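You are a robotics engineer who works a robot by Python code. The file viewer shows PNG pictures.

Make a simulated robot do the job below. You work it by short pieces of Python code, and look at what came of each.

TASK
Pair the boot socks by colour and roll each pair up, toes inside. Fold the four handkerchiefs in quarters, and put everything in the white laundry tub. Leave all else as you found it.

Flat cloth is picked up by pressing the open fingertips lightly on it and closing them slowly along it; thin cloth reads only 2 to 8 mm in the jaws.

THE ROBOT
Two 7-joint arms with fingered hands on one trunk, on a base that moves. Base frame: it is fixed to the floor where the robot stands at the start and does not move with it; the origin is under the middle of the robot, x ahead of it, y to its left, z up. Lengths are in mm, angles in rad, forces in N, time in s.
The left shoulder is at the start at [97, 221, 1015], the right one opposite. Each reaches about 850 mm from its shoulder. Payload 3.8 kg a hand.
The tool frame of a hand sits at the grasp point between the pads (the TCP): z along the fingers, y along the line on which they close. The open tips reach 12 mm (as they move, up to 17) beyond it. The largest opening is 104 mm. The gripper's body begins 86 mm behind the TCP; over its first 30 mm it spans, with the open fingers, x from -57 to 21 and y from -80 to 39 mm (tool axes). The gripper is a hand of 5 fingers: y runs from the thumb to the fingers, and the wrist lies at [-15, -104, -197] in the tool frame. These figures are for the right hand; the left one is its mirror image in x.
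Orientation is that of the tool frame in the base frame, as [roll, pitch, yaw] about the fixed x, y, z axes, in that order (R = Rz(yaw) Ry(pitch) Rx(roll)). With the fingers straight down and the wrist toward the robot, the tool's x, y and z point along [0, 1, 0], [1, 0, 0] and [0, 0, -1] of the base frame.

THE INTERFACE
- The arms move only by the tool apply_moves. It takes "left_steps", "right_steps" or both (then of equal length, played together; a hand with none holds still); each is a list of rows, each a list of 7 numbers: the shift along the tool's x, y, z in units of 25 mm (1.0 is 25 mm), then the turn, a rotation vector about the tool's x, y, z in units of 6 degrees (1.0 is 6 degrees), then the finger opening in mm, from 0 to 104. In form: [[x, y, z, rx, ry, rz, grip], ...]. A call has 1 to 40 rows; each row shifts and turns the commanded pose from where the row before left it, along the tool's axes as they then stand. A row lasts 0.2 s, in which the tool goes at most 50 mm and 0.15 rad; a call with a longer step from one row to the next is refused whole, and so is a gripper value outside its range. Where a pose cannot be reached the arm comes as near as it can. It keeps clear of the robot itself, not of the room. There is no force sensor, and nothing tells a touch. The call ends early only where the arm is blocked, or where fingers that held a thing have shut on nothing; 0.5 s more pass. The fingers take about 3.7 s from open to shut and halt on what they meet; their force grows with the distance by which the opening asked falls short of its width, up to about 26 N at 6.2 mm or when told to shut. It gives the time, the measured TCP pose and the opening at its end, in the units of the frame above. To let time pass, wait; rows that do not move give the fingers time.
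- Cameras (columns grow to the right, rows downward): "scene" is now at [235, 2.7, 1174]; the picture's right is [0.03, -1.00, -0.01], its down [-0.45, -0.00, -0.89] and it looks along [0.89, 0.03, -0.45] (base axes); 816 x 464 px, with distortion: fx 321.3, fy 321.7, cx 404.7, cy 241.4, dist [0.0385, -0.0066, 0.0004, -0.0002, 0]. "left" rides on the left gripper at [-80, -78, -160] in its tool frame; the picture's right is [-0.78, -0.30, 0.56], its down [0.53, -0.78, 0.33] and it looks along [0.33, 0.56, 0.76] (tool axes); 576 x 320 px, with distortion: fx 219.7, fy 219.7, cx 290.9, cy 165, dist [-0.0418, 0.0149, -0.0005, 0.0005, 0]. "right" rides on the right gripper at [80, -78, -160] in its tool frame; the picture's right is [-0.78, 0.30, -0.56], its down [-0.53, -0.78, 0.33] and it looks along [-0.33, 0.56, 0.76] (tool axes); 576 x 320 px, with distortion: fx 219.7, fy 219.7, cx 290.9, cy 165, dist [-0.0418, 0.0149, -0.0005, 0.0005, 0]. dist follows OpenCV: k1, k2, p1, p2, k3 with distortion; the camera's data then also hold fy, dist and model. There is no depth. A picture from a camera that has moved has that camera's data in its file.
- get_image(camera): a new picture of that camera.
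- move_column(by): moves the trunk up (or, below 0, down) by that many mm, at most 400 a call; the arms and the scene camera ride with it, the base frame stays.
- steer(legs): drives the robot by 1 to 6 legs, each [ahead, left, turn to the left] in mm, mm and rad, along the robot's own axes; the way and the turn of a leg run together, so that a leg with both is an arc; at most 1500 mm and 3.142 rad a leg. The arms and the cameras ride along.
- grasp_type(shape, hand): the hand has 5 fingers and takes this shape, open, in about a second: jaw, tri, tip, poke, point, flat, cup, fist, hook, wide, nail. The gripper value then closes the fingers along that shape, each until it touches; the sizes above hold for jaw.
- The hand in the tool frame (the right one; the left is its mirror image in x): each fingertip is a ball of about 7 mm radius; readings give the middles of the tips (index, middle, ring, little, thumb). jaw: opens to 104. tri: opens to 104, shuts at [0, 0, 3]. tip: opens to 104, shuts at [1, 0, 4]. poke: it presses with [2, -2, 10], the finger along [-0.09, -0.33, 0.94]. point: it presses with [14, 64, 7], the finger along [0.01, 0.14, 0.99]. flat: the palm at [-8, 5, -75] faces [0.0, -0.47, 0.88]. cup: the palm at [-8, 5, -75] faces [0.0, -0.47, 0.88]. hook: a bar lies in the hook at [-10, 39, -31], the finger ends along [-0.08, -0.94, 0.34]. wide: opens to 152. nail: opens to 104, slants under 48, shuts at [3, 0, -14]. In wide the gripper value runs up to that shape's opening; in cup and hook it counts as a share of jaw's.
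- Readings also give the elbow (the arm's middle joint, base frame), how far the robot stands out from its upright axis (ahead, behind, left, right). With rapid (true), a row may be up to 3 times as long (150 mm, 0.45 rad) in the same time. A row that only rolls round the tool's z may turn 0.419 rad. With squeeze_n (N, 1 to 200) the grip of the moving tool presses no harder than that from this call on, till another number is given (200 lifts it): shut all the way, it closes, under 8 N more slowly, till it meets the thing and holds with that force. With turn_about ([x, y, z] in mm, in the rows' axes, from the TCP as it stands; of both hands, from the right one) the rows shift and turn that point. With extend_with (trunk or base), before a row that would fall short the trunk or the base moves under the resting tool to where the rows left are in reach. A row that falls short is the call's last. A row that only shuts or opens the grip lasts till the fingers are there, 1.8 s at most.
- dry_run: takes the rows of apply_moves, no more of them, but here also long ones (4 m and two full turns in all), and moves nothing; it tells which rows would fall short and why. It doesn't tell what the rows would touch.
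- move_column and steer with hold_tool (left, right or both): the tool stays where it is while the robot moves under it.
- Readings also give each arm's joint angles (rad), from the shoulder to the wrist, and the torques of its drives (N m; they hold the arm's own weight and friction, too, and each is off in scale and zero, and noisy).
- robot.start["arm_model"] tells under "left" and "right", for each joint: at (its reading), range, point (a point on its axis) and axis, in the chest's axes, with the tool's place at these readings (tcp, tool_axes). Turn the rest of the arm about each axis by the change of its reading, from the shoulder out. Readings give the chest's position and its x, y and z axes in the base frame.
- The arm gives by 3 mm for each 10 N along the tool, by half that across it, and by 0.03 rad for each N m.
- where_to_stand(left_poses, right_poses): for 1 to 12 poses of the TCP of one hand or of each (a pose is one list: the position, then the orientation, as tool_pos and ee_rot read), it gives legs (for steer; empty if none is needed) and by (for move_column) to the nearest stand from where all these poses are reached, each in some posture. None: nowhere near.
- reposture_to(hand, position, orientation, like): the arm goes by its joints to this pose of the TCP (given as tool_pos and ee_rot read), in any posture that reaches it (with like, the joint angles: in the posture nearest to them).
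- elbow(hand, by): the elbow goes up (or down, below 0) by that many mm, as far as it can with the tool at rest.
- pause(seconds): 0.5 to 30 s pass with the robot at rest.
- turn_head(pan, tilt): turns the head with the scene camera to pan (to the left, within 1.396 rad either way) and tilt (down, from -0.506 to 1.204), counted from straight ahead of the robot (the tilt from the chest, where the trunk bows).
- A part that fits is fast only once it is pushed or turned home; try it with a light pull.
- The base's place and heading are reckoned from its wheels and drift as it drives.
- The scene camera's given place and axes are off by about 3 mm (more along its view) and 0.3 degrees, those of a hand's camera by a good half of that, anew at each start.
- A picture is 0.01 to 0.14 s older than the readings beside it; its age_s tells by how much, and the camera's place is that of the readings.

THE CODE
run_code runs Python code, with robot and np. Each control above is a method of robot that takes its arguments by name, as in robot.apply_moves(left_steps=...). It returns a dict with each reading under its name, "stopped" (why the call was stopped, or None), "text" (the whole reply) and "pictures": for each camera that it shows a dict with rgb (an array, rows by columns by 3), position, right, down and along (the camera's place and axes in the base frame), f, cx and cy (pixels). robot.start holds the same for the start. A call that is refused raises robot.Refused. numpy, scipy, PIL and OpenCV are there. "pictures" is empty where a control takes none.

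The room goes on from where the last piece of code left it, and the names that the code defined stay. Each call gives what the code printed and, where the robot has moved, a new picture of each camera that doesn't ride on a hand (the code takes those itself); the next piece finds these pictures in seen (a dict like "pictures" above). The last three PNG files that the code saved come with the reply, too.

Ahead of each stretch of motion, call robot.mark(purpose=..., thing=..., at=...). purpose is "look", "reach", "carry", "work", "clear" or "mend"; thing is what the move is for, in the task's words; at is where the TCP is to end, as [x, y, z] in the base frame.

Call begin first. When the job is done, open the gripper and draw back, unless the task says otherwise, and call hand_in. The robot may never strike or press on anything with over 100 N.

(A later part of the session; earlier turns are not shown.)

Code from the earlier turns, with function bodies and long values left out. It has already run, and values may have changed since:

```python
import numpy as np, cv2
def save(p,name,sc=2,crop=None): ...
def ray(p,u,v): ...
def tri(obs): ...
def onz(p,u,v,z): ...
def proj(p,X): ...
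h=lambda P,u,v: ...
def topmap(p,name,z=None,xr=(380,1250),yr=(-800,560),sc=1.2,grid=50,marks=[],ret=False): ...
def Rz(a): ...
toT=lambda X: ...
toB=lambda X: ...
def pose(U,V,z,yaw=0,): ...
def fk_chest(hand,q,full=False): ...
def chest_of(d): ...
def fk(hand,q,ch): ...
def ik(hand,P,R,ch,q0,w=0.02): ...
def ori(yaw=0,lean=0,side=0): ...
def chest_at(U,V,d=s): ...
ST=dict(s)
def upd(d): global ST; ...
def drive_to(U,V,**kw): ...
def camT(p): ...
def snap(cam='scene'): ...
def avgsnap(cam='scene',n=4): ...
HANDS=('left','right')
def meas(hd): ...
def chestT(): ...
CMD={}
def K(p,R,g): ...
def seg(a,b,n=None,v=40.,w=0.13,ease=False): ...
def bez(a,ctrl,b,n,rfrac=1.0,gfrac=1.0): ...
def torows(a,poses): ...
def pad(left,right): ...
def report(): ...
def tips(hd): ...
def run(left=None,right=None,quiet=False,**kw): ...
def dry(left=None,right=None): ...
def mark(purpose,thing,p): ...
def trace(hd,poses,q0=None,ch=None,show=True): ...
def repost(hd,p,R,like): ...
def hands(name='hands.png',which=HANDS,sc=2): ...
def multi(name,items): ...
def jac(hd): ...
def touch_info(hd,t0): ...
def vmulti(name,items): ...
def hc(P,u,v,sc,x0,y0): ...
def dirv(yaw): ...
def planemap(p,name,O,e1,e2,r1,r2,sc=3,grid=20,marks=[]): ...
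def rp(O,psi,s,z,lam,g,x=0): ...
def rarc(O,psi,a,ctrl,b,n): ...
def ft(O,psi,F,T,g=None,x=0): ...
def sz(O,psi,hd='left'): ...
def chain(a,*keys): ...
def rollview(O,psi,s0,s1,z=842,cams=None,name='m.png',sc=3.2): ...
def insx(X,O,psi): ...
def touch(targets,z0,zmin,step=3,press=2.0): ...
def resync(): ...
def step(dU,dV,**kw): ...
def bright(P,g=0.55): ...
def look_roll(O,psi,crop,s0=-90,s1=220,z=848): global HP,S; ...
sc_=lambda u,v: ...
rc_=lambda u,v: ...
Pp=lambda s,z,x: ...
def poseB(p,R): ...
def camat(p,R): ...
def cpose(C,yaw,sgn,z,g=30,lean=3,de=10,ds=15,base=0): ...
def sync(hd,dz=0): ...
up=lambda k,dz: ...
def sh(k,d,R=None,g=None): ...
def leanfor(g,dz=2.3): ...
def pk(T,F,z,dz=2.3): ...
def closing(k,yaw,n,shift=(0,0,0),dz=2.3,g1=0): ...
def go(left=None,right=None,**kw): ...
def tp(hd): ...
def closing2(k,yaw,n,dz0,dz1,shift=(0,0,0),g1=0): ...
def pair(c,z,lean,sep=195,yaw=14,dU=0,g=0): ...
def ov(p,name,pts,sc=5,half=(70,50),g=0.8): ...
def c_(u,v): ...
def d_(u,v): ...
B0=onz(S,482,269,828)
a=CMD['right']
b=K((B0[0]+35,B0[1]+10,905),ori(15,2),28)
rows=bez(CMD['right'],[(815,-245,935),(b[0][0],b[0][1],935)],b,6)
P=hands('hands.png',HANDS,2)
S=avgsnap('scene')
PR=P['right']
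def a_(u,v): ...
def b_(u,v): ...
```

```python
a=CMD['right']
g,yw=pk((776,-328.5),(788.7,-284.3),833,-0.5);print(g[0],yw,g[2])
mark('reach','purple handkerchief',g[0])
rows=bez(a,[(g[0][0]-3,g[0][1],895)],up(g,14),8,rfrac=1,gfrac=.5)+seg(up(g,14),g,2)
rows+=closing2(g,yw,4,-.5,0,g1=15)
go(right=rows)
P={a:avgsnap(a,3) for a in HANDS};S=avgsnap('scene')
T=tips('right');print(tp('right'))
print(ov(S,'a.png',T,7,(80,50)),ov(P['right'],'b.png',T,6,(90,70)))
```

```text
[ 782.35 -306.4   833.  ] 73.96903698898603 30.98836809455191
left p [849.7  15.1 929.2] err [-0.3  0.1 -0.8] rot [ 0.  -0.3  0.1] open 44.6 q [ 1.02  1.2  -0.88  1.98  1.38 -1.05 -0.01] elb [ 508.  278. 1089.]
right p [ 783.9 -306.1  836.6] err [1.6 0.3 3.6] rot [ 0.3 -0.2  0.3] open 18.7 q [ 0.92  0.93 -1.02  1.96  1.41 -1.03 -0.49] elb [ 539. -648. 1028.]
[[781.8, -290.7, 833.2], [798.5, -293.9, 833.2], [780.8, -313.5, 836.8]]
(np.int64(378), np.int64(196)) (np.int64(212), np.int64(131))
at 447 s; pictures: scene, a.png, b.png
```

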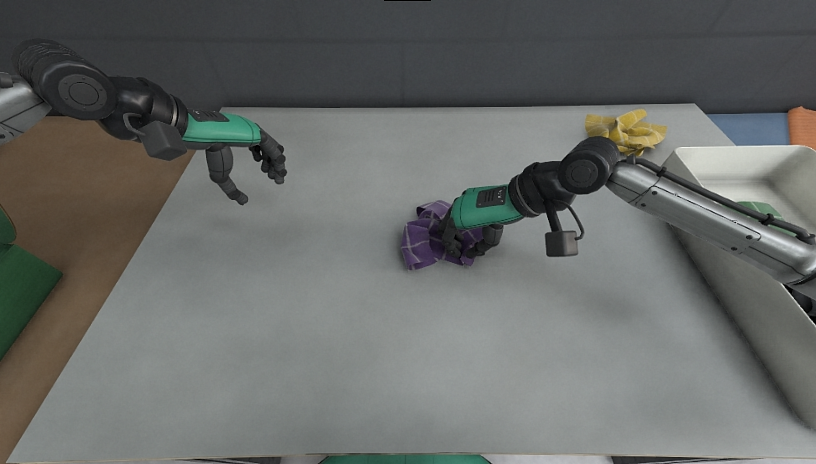

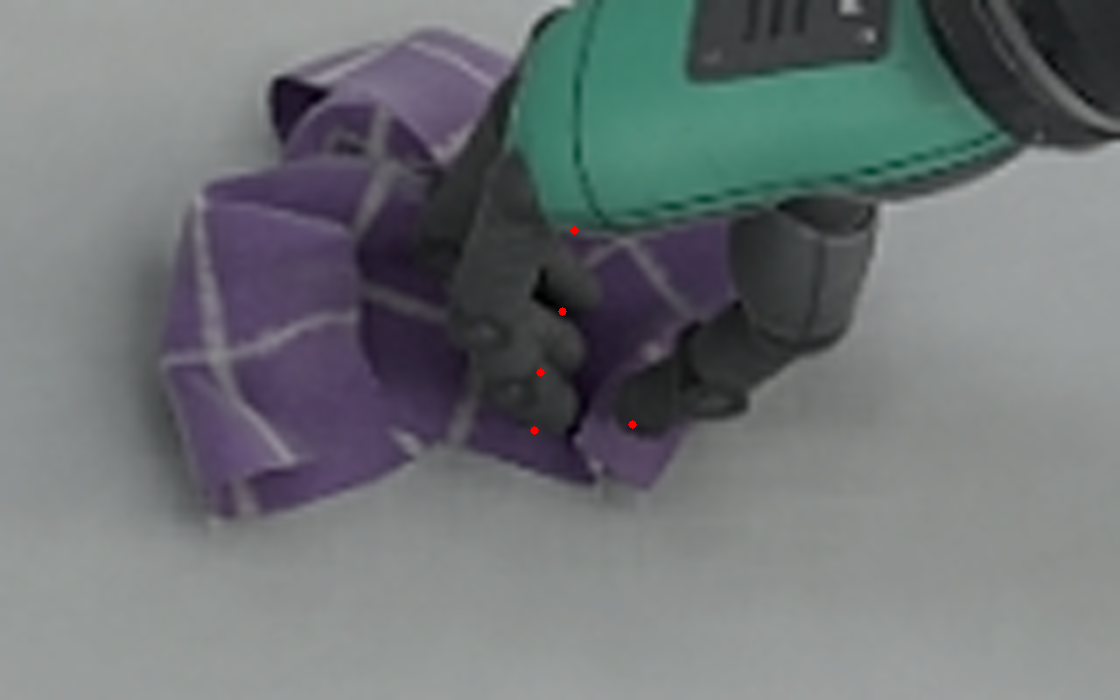

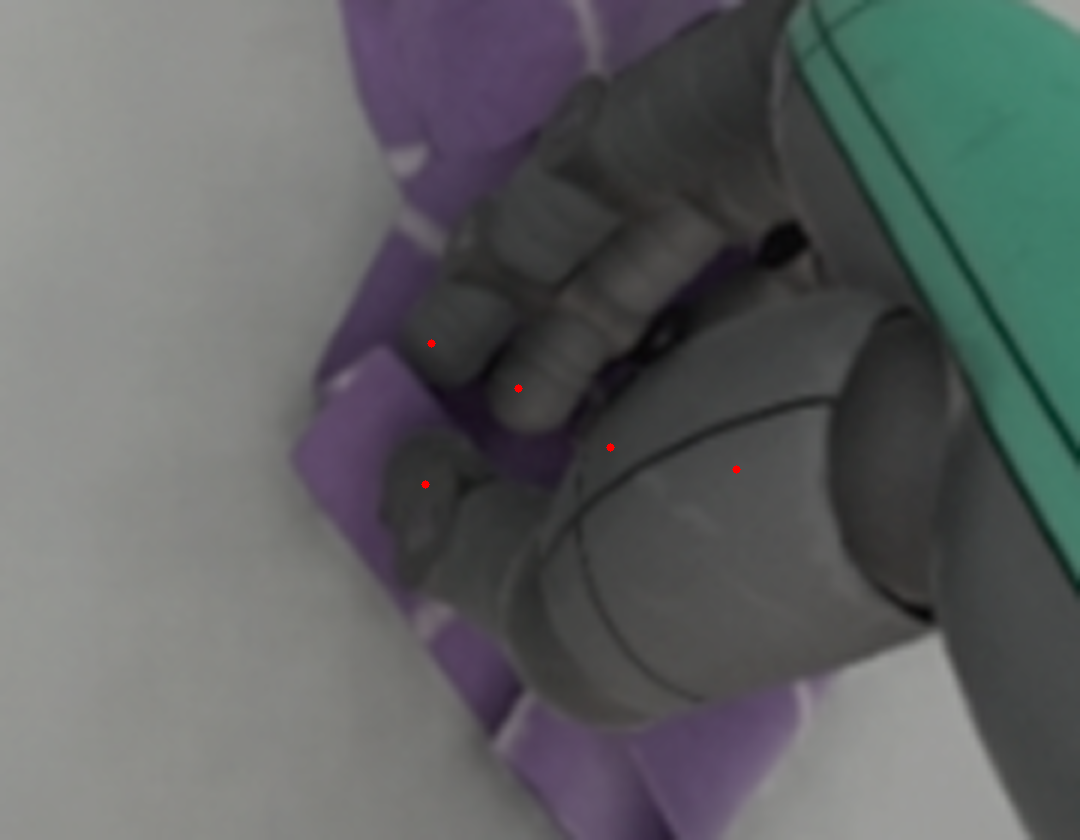

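```python
k=CMD['right']
rows=closing2(k,yw,4,0.5,1.0,g1=0);rows+=[rows[-1]]*2
a=rows[-1]
b=K((830,-260,1190),ori(70,12),0)
mark('work','purple handkerchief',b[0])
rows+=seg(a,up(a,16),2)
rows+=bez(rows[-1],[(790,-300,1000)],b,11)
go(right=rows)
P=hands('hands.png',HANDS,2);S=avgsnap('scene');save(S,'a.png',3,(300,0,620,280))
```

```text
STOPPED stopped in row 12 (right hand): the held thing left the tool; the commanded pose is now the measured one
time: 449.7
left_tool_pos: [828.7, 190.0, 929.2]
left_ee_rot: [3.138, -0.004, 1.082]
left_opening: 44.6
left_shape: jaw
left_fingertips: [[-6.4, 29.6, 3.3], [10.6, 29.5, 3.1], [27.4, 30.8, -0.3], [42.8, 31.8, -11.4], [0.2, -31.0, 2.4]]
left_joint angles: [1.025, 1.199, -0.88, 1.976, 1.379, -1.054, -0.01]
left_joint torques: [11.38, 5.51, 8.16, 1.16, 0.08, 0.75, -0.06]
left_elbow: [439.9, 377.0, 1089.1]
right_tool_pos: [836.6, -129.9, 949.0]
right_ee_rot: [3.052, 0.005, 3.048]
right_opening: 0.0
right_shape: jaw
right_fingertips: [[5.7, 6.3, 3.1], [-10.5, 3.9, 4.2], [-27.7, 3.5, 0.4], [-43.0, 5.3, -11.6], [-0.4, -5.0, 2.2]]
right_joint angles: [1.044, 0.955, -0.871, 2.039, 1.555, -1.155, -0.382]
right_joint torques: [11.08, 3.32, 8.07, 1.89, 0.32, 0.81, 0.02]
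right_elbow: [673.9, -526.1, 1054.9]
right joints allow a turn about the tool's z of: [2.967, -2.793]
trunk travel left (down, up): [-232.0, 224.0]
robot x, y, heading: [380.8, -132.0, 0.199]
stands out: [570.0, 340.0, 560.0, 520.0]
chest position: [389.7, -128.1, 1159.7]
chest axes: [[0.9712, 0.1981, -0.1327], [-0.1999, 0.9798, -0.0003], [0.1299, 0.0268, 0.9912]]
head pan, tilt: [0.0, 0.798]
stopped in row 12 (right hand): the held thing left the tool; the commanded pose is now the measured one
left p [850.1  15.1 929.2] err [ 0.1  0.1 -0.8] rot [ 0.  -0.3  0.1] open 44.6 q [ 1.02  1.2  -0.88  1.98  1.38 -1.05 -0.01] elb [ 508.  278. 1089.]
right p [ 791.8 -299.6  949. ] err [ -38.2  -39.6 -241. ] rot [-6.6  1.9  2.7] open 0.0 q [ 1.04  0.96 -0.87  2.04  1.56 -1.16 -0.38] elb [ 551. -654. 1055.]
at 450 s; pictures: scene, hands.png, a.png
```

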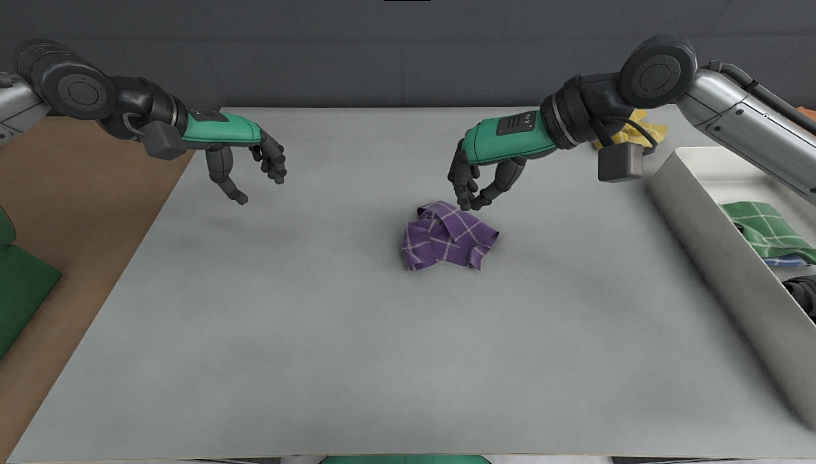

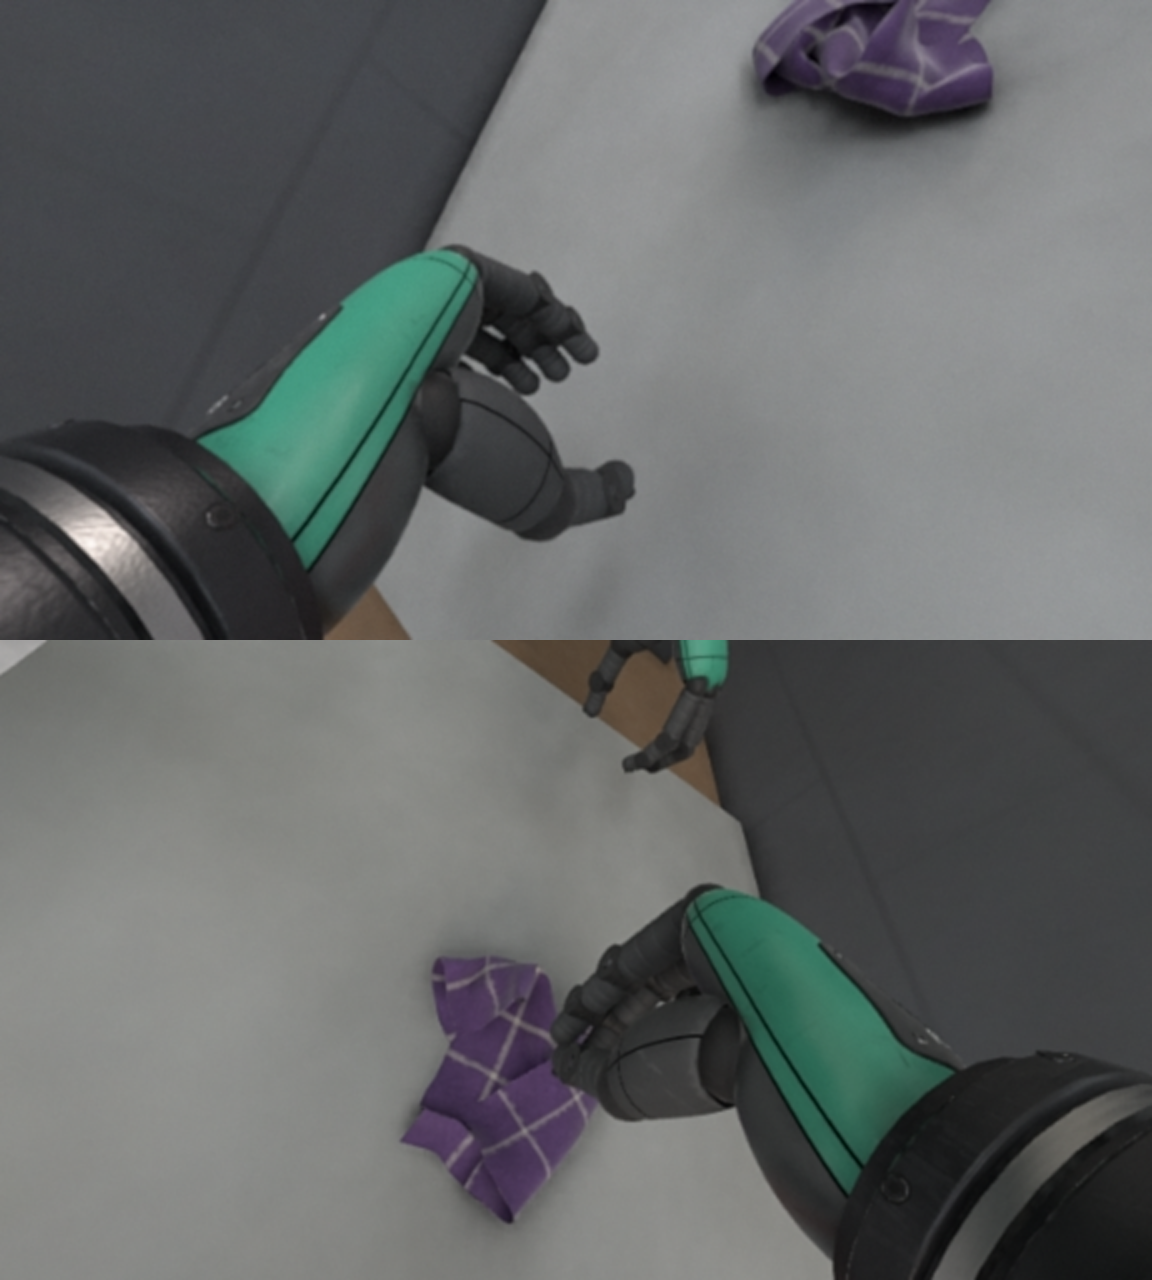

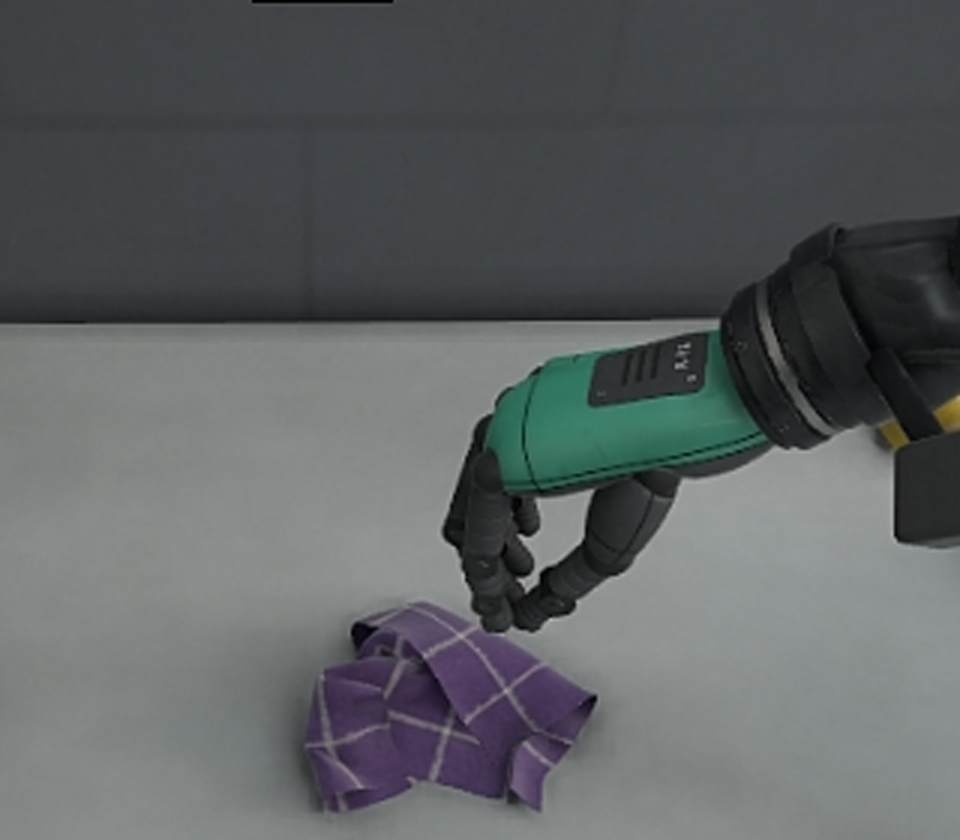

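```python
sync('right');CMD['right']=K(CMD['right'][0],CMD['right'][1],0)
PR=avgsnap('right',8);S=avgsnap('scene',8)
gam=lambda p,g=.7:dict(p,rgb=(255*(p['rgb']/255.)**g).astype(np.uint8))
save(gam(S),'a.png',10,(395,195,505,280))
save(gam(PR),'b.png',7,(185,150,315,300))
topmap(gam(PR),'c.png',830,(730,900),(-380,-170),5,10)
```

```text
at 450 s; pictures: a.png, b.png, c.png
```

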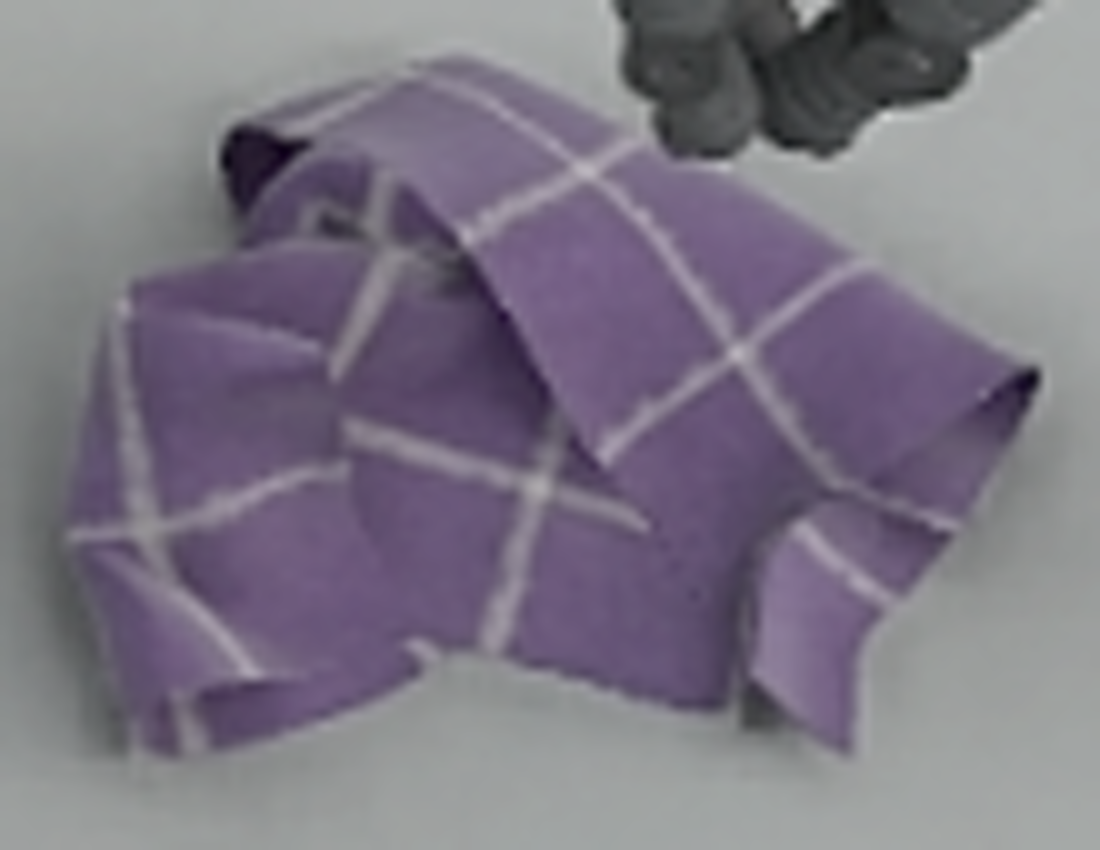

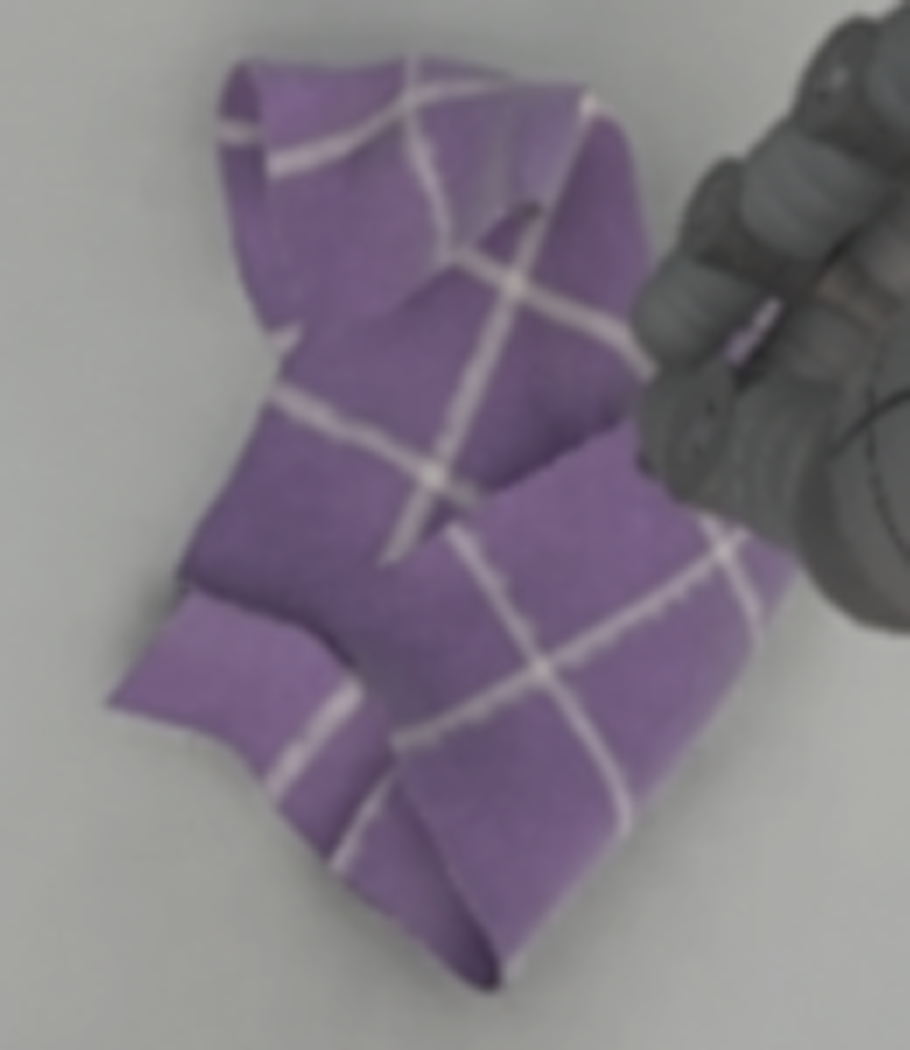

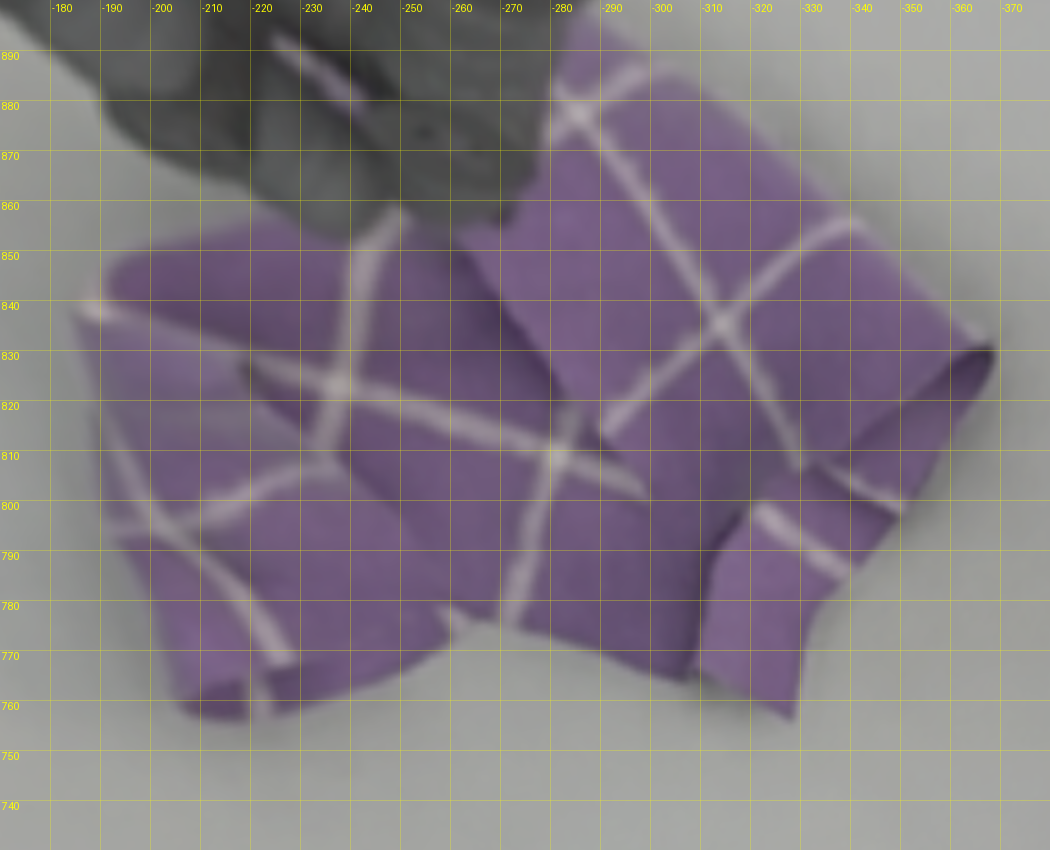

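```python
a=CMD['right']
g,yw=pk((773,-329),(785,-277),832.5,0.3);print(g[0],yw,g[2])
mark('mend','purple handkerchief',g[0])
rows=bez(a,[(g[0][0],g[0][1],900)],up(g,14),8,rfrac=.8,gfrac=.85)+seg(up(g,14),g,2)
rows+=closing2(g,yw,6,.3,.5,shift=dirv(yw)*10,g1=14)
go(right=rows)
P={a:avgsnap(a,3) for a in HANDS};S=avgsnap('scene')
T=tips('right');print(tp('right'))
print(ov(S,'a.png',T,7,(80,50)),ov(P['right'],'b.png',T,6,(90,70)))
```

```text
[ 779.  -303.   832.5] 77.0053832080835 38.36665625650534
left p [849.6  15.1 929.3] err [-0.4  0.1 -0.7] rot [ 0.  -0.3  0.1] open 44.6 q [ 1.02  1.2  -0.88  1.98  1.38 -1.05 -0.01] elb [ 508.  278. 1089.]
right p [ 781.8 -292.4  835.8] err [0.6 0.9 3.3] rot [ 0.1 -0.3 -0. ] open 22.3 q [ 0.89  0.89 -0.99  1.95  1.41 -1.06 -0.53] elb [ 544. -639. 1018.]
[[779.0, -277.7, 834.1], [796.0, -279.1, 834.6], [778.6, -300.8, 836.4]]
(np.int64(370), np.int64(197)) (np.int64(212), np.int64(131))
at 453 s; pictures: scene, a.png, b.png
```

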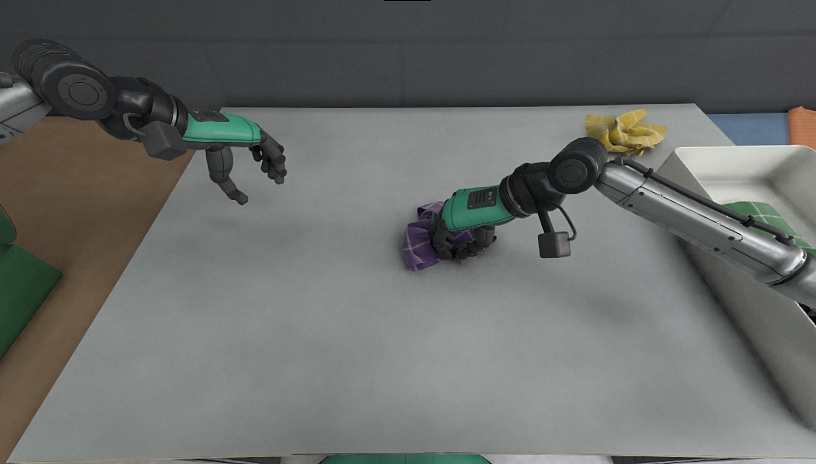

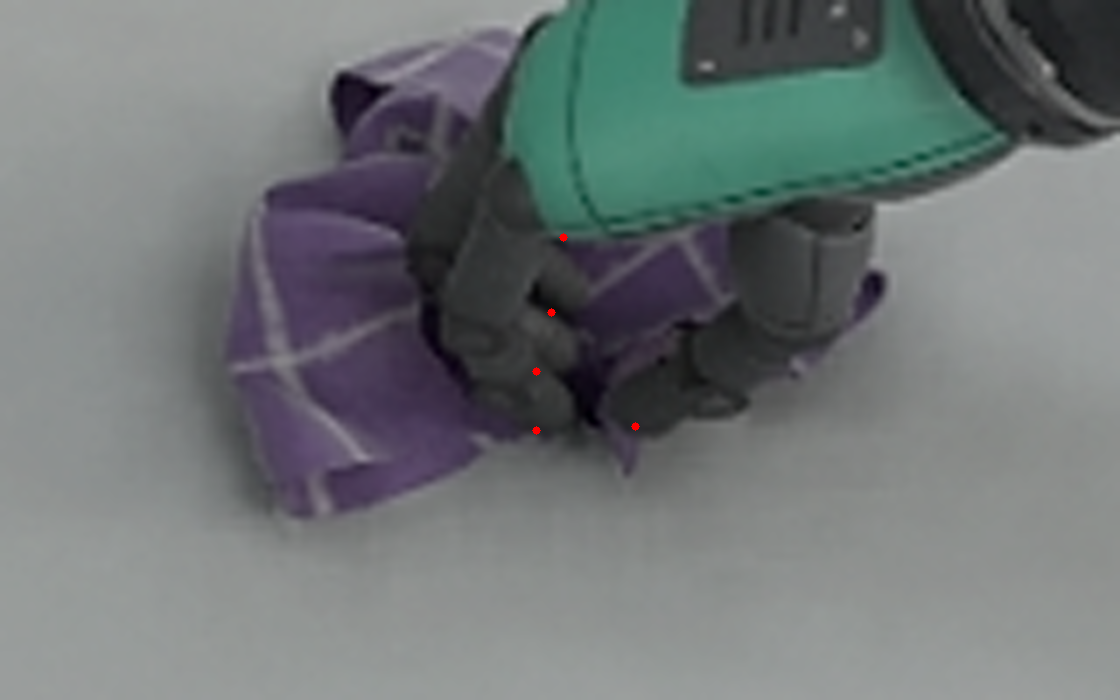

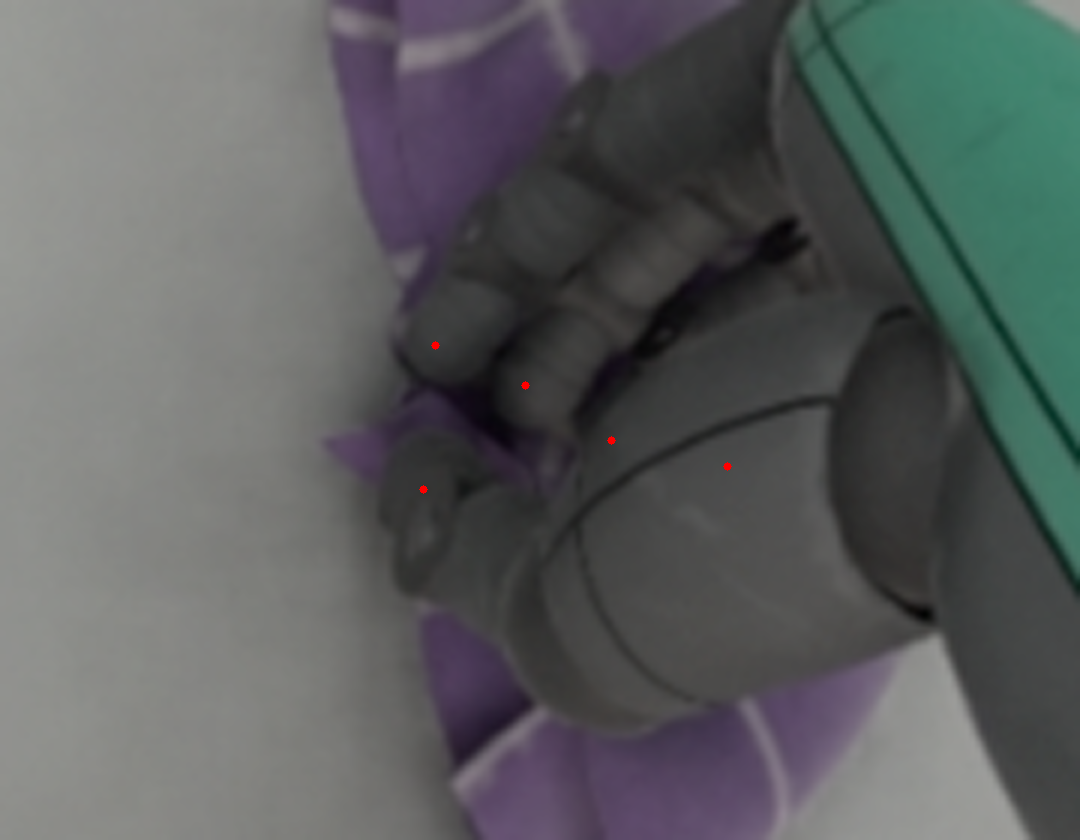

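```python
def a_(u,v):return (S,370+u/7-.5,197+v/7-.5)
def b_(u,v):return (P['right'],212+u/6-.5,131+v/6-.5)
for n,o in dict(tip=[a_(628,474),b_(322,443)],crest=[a_(600,412),b_(425,392)]).items():
    X,r=tri(o);print(n,X.round(1),r)
print(ST['right_fingertips'])
S=avgsnap('scene',10);PR=avgsnap('right',10);PL=avgsnap('left',10)
save(gam(S,.5),'a.png',14,(425,225,495,275))
save(gam(PR,.5),'b.png',12,(255,165,325,245))
save(gam(PL,.5),'c.png',8,(410,0,540,70))
```

```text
tip [ 763.5 -297.8  836.3] [1.6, 1.6]
crest [ 772.6 -290.6  847.9] [2.0, 2.0]
[[6.1, 13.6, 1.9], [-10.8, 16.1, 1.6], [-27.8, 15.1, -0.1], [-42.4, 15.7, -11.7], [1.2, -8.9, -0.8]]
at 453 s; pictures: a.png, b.png, c.png
```

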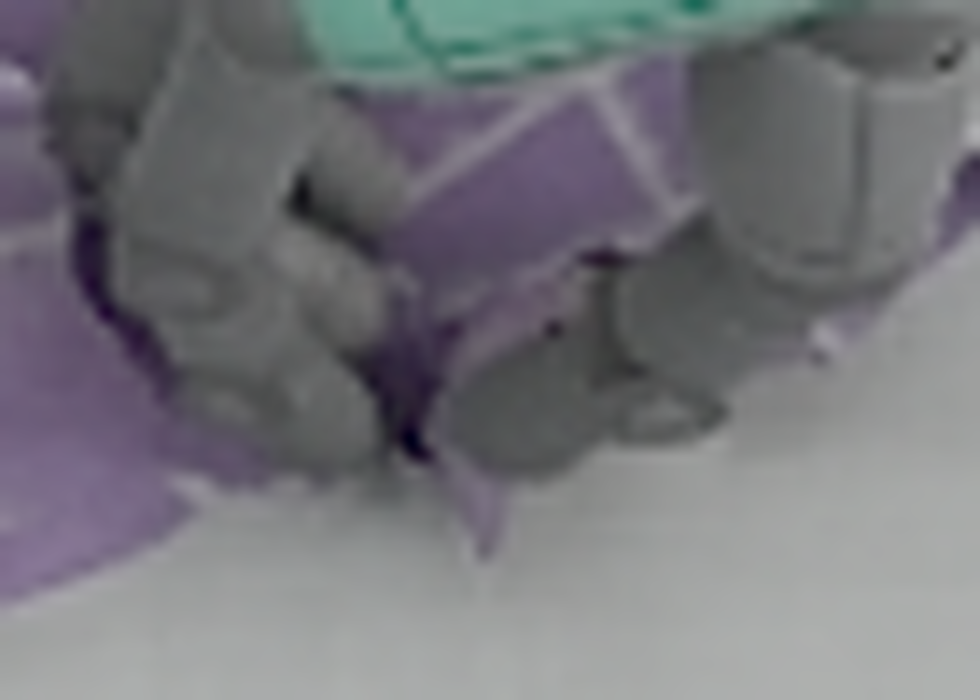

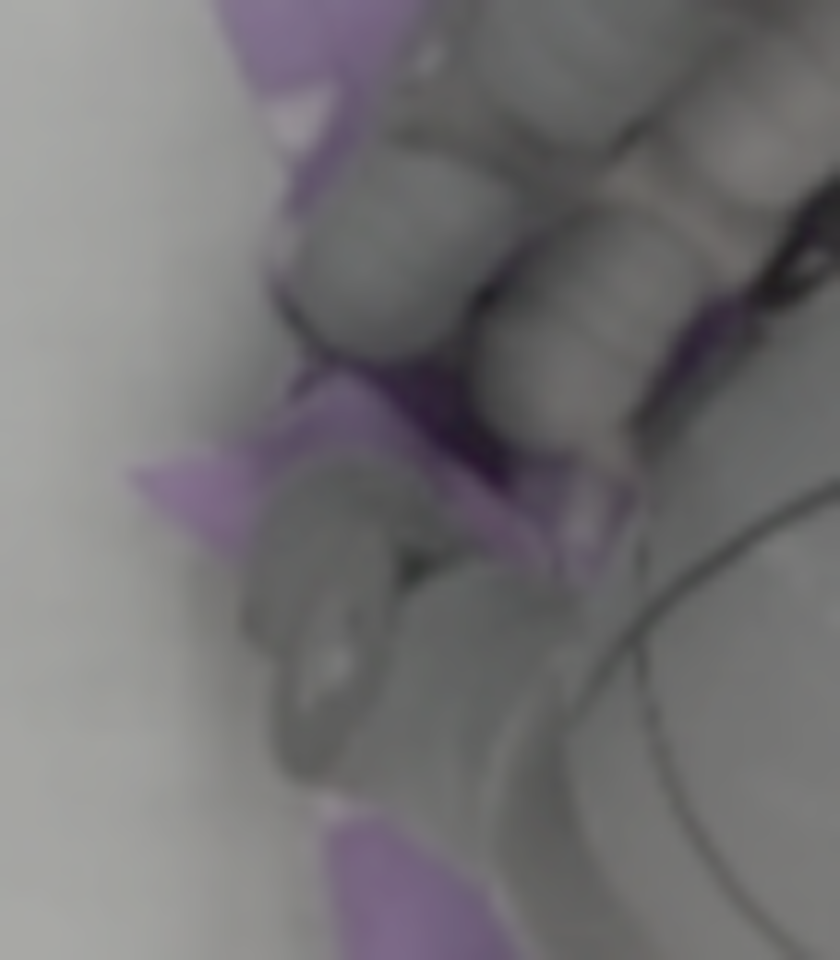

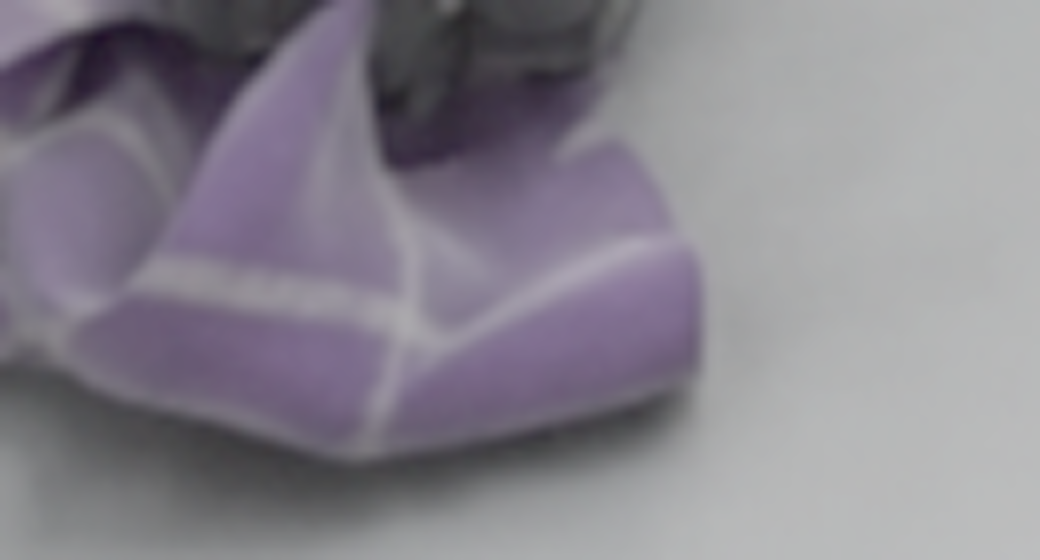

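```python
k=CMD['right']
rows=closing2(k,yw,4,0.5,1.0,shift=dirv(yw)*3,g1=0);rows+=[rows[-1]]*3
a=rows[-1]
rows+=seg(a,up(a,28),4)
run(right=rows)
P={a:avgsnap(a,3) for a in HANDS};S=avgsnap('scene')
T=tips('right');print(tp('right'))
print(ov(S,'a.png',T,7,(80,50)),ov(P['right'],'b.png',T,6,(90,70)))
```

```text
left p [850.   14.9 929.3] err [ 0.  -0.1 -0.7] rot [ 0.  -0.3  0.1] open 44.6 q [ 1.02  1.2  -0.88  1.98  1.38 -1.05 -0.01] elb [ 508.  278. 1089.]
right p [ 782.  -290.8  861.5] err [ 0.  -0.4  1. ] rot [ 0.1 -0.   0. ] open 9.4 q [ 0.91  0.9  -0.96  1.98  1.45 -1.08 -0.52] elb [ 544. -643. 1024.]
[[778.4, -279.7, 858.2], [795.5, -282.4, 858.7], [780.3, -294.2, 859.6]]
(np.int64(373), np.int64(188)) (np.int64(210), np.int64(135))
at 456 s; pictures: scene, a.png, b.png
```

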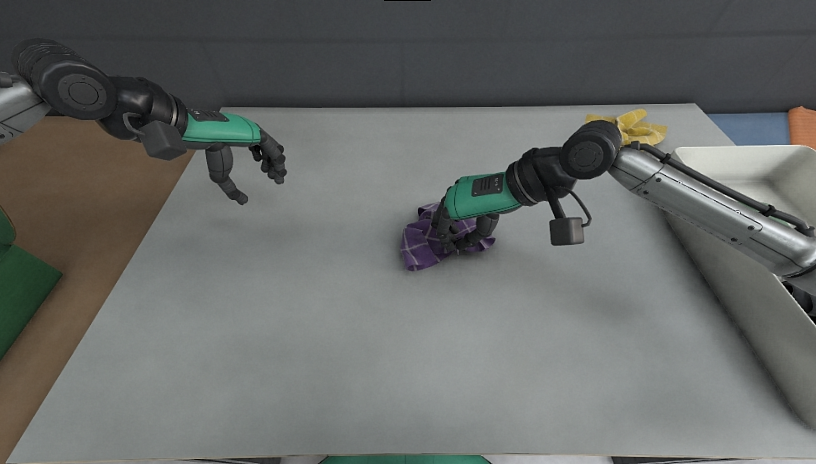

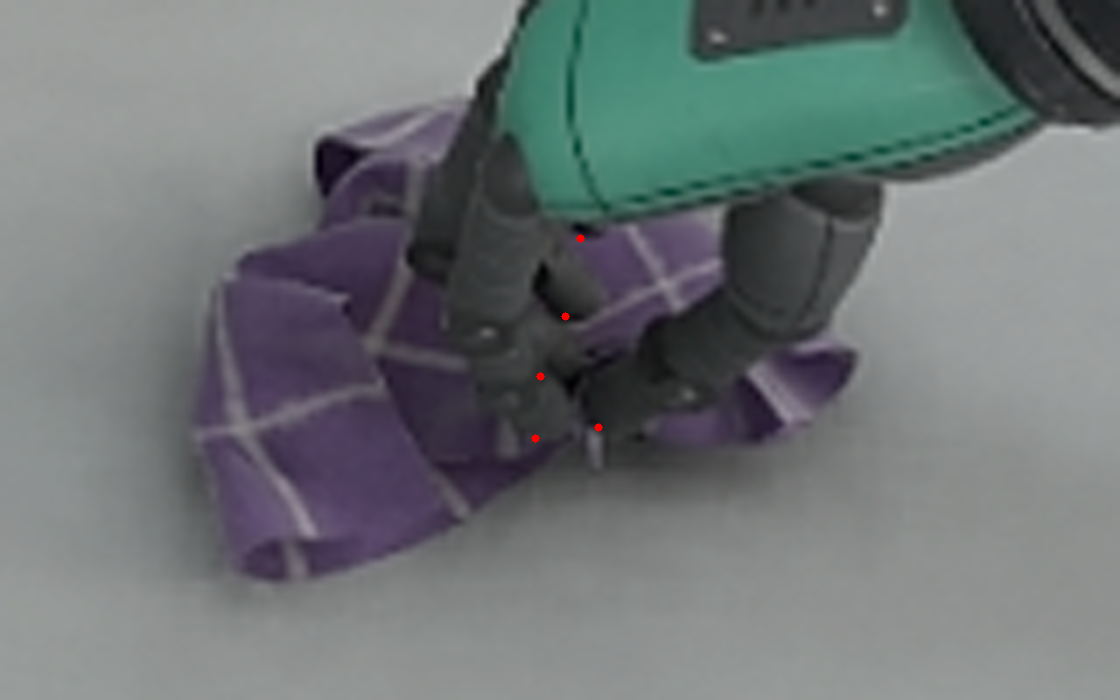

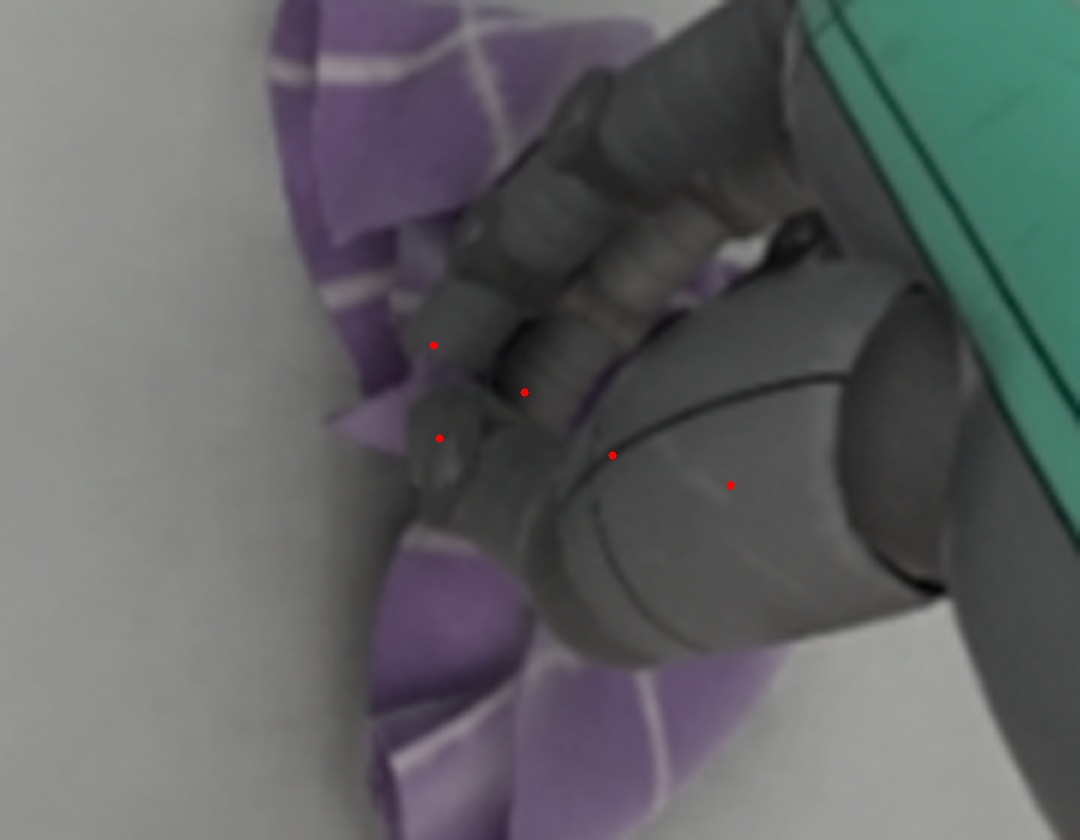

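```python
a=CMD['right']
b=K((850,-260,1170),ori(70,14),0)
mark('work','purple handkerchief',b[0])
rows=bez(a,[(790,-290,1000)],b,12)
go(right=rows)
P=hands('hands.png',HANDS,2);S=avgsnap('scene');save(S,'a.png',3,(300,0,620,280))
```

```text
left p [850.1  14.8 929.1] err [ 0.1 -0.2 -0.9] rot [ 0.  -0.3  0.1] open 44.6 q [ 1.02  1.2  -0.88  1.98  1.38 -1.05 -0.01] elb [ 508.  278. 1089.]
right p [ 849.7 -260.5 1170.1] err [-0.3 -0.5  0.1] rot [-0.3 -0.1  0. ] open 9.4 q [ 1.5   0.65 -0.75  1.68  1.69 -1.41 -0.23] elb [ 636. -589. 1127.]
at 460 s; pictures: scene, hands.png, a.png
```

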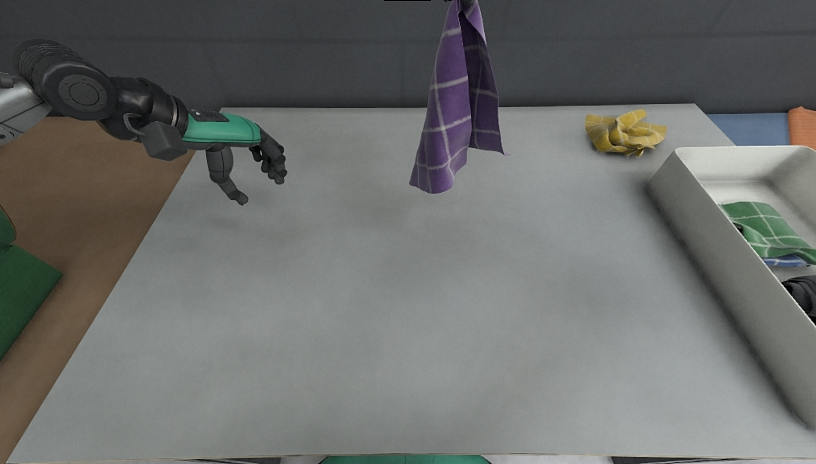

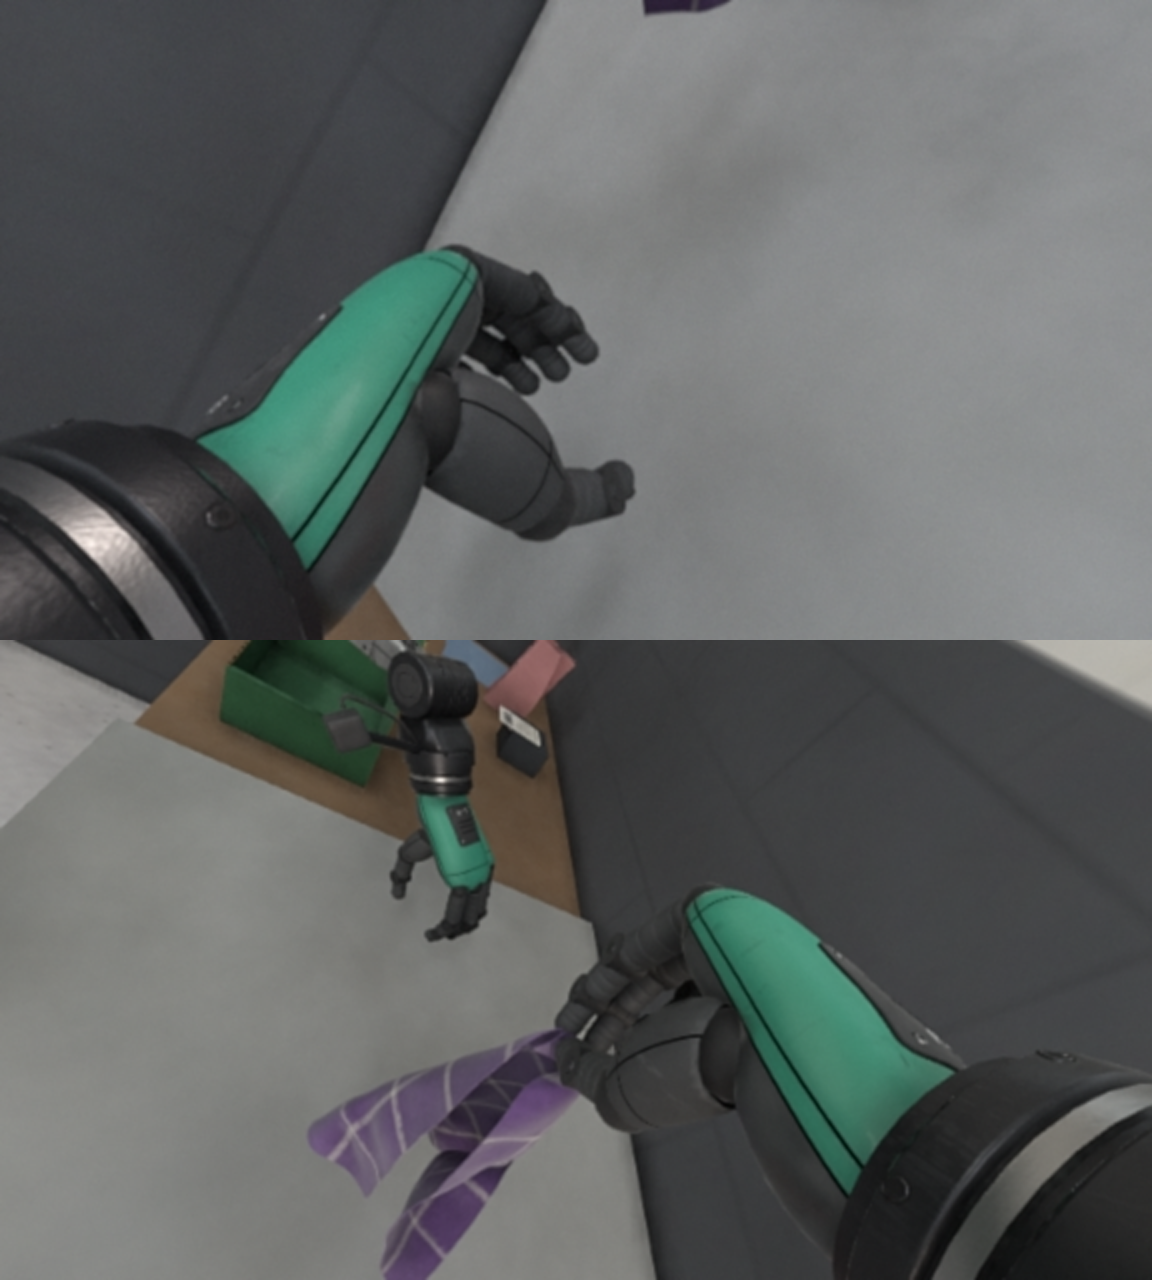

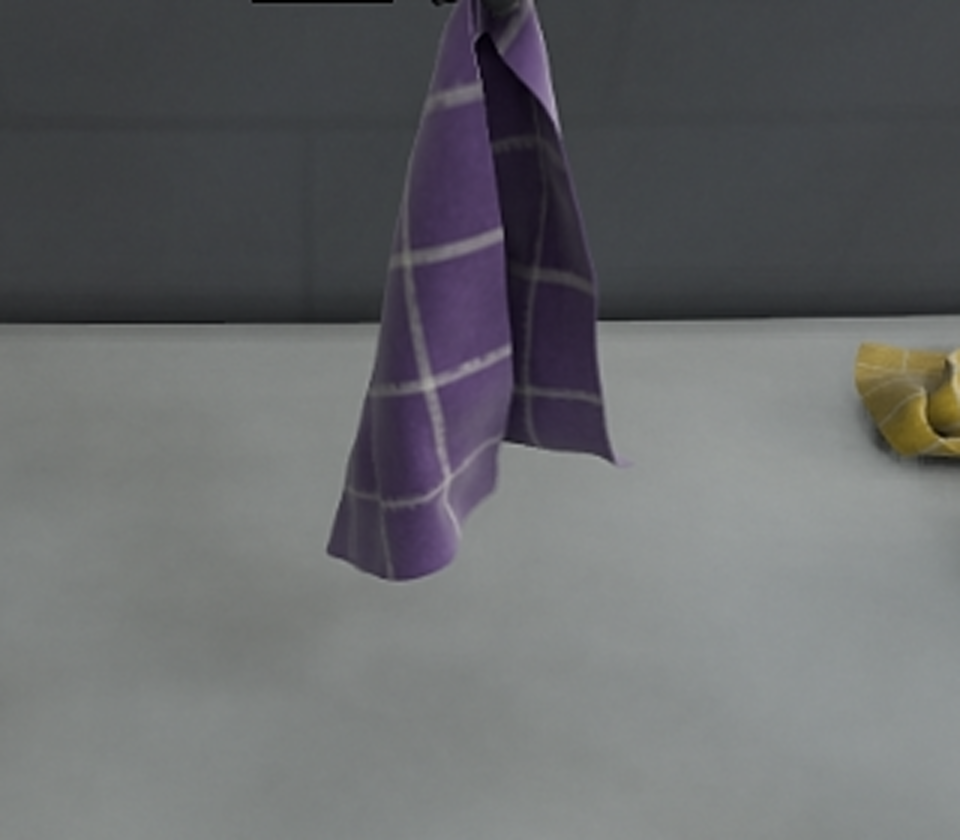

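```python
S=avgsnap('scene',8);PR=avgsnap('right',8)
save(gam(S),'a.png',8,(400,90,520,205))
save(gam(PR),'b.png',7,(140,190,300,320))
```

```text
at 462 s; pictures: a.png, b.png
```

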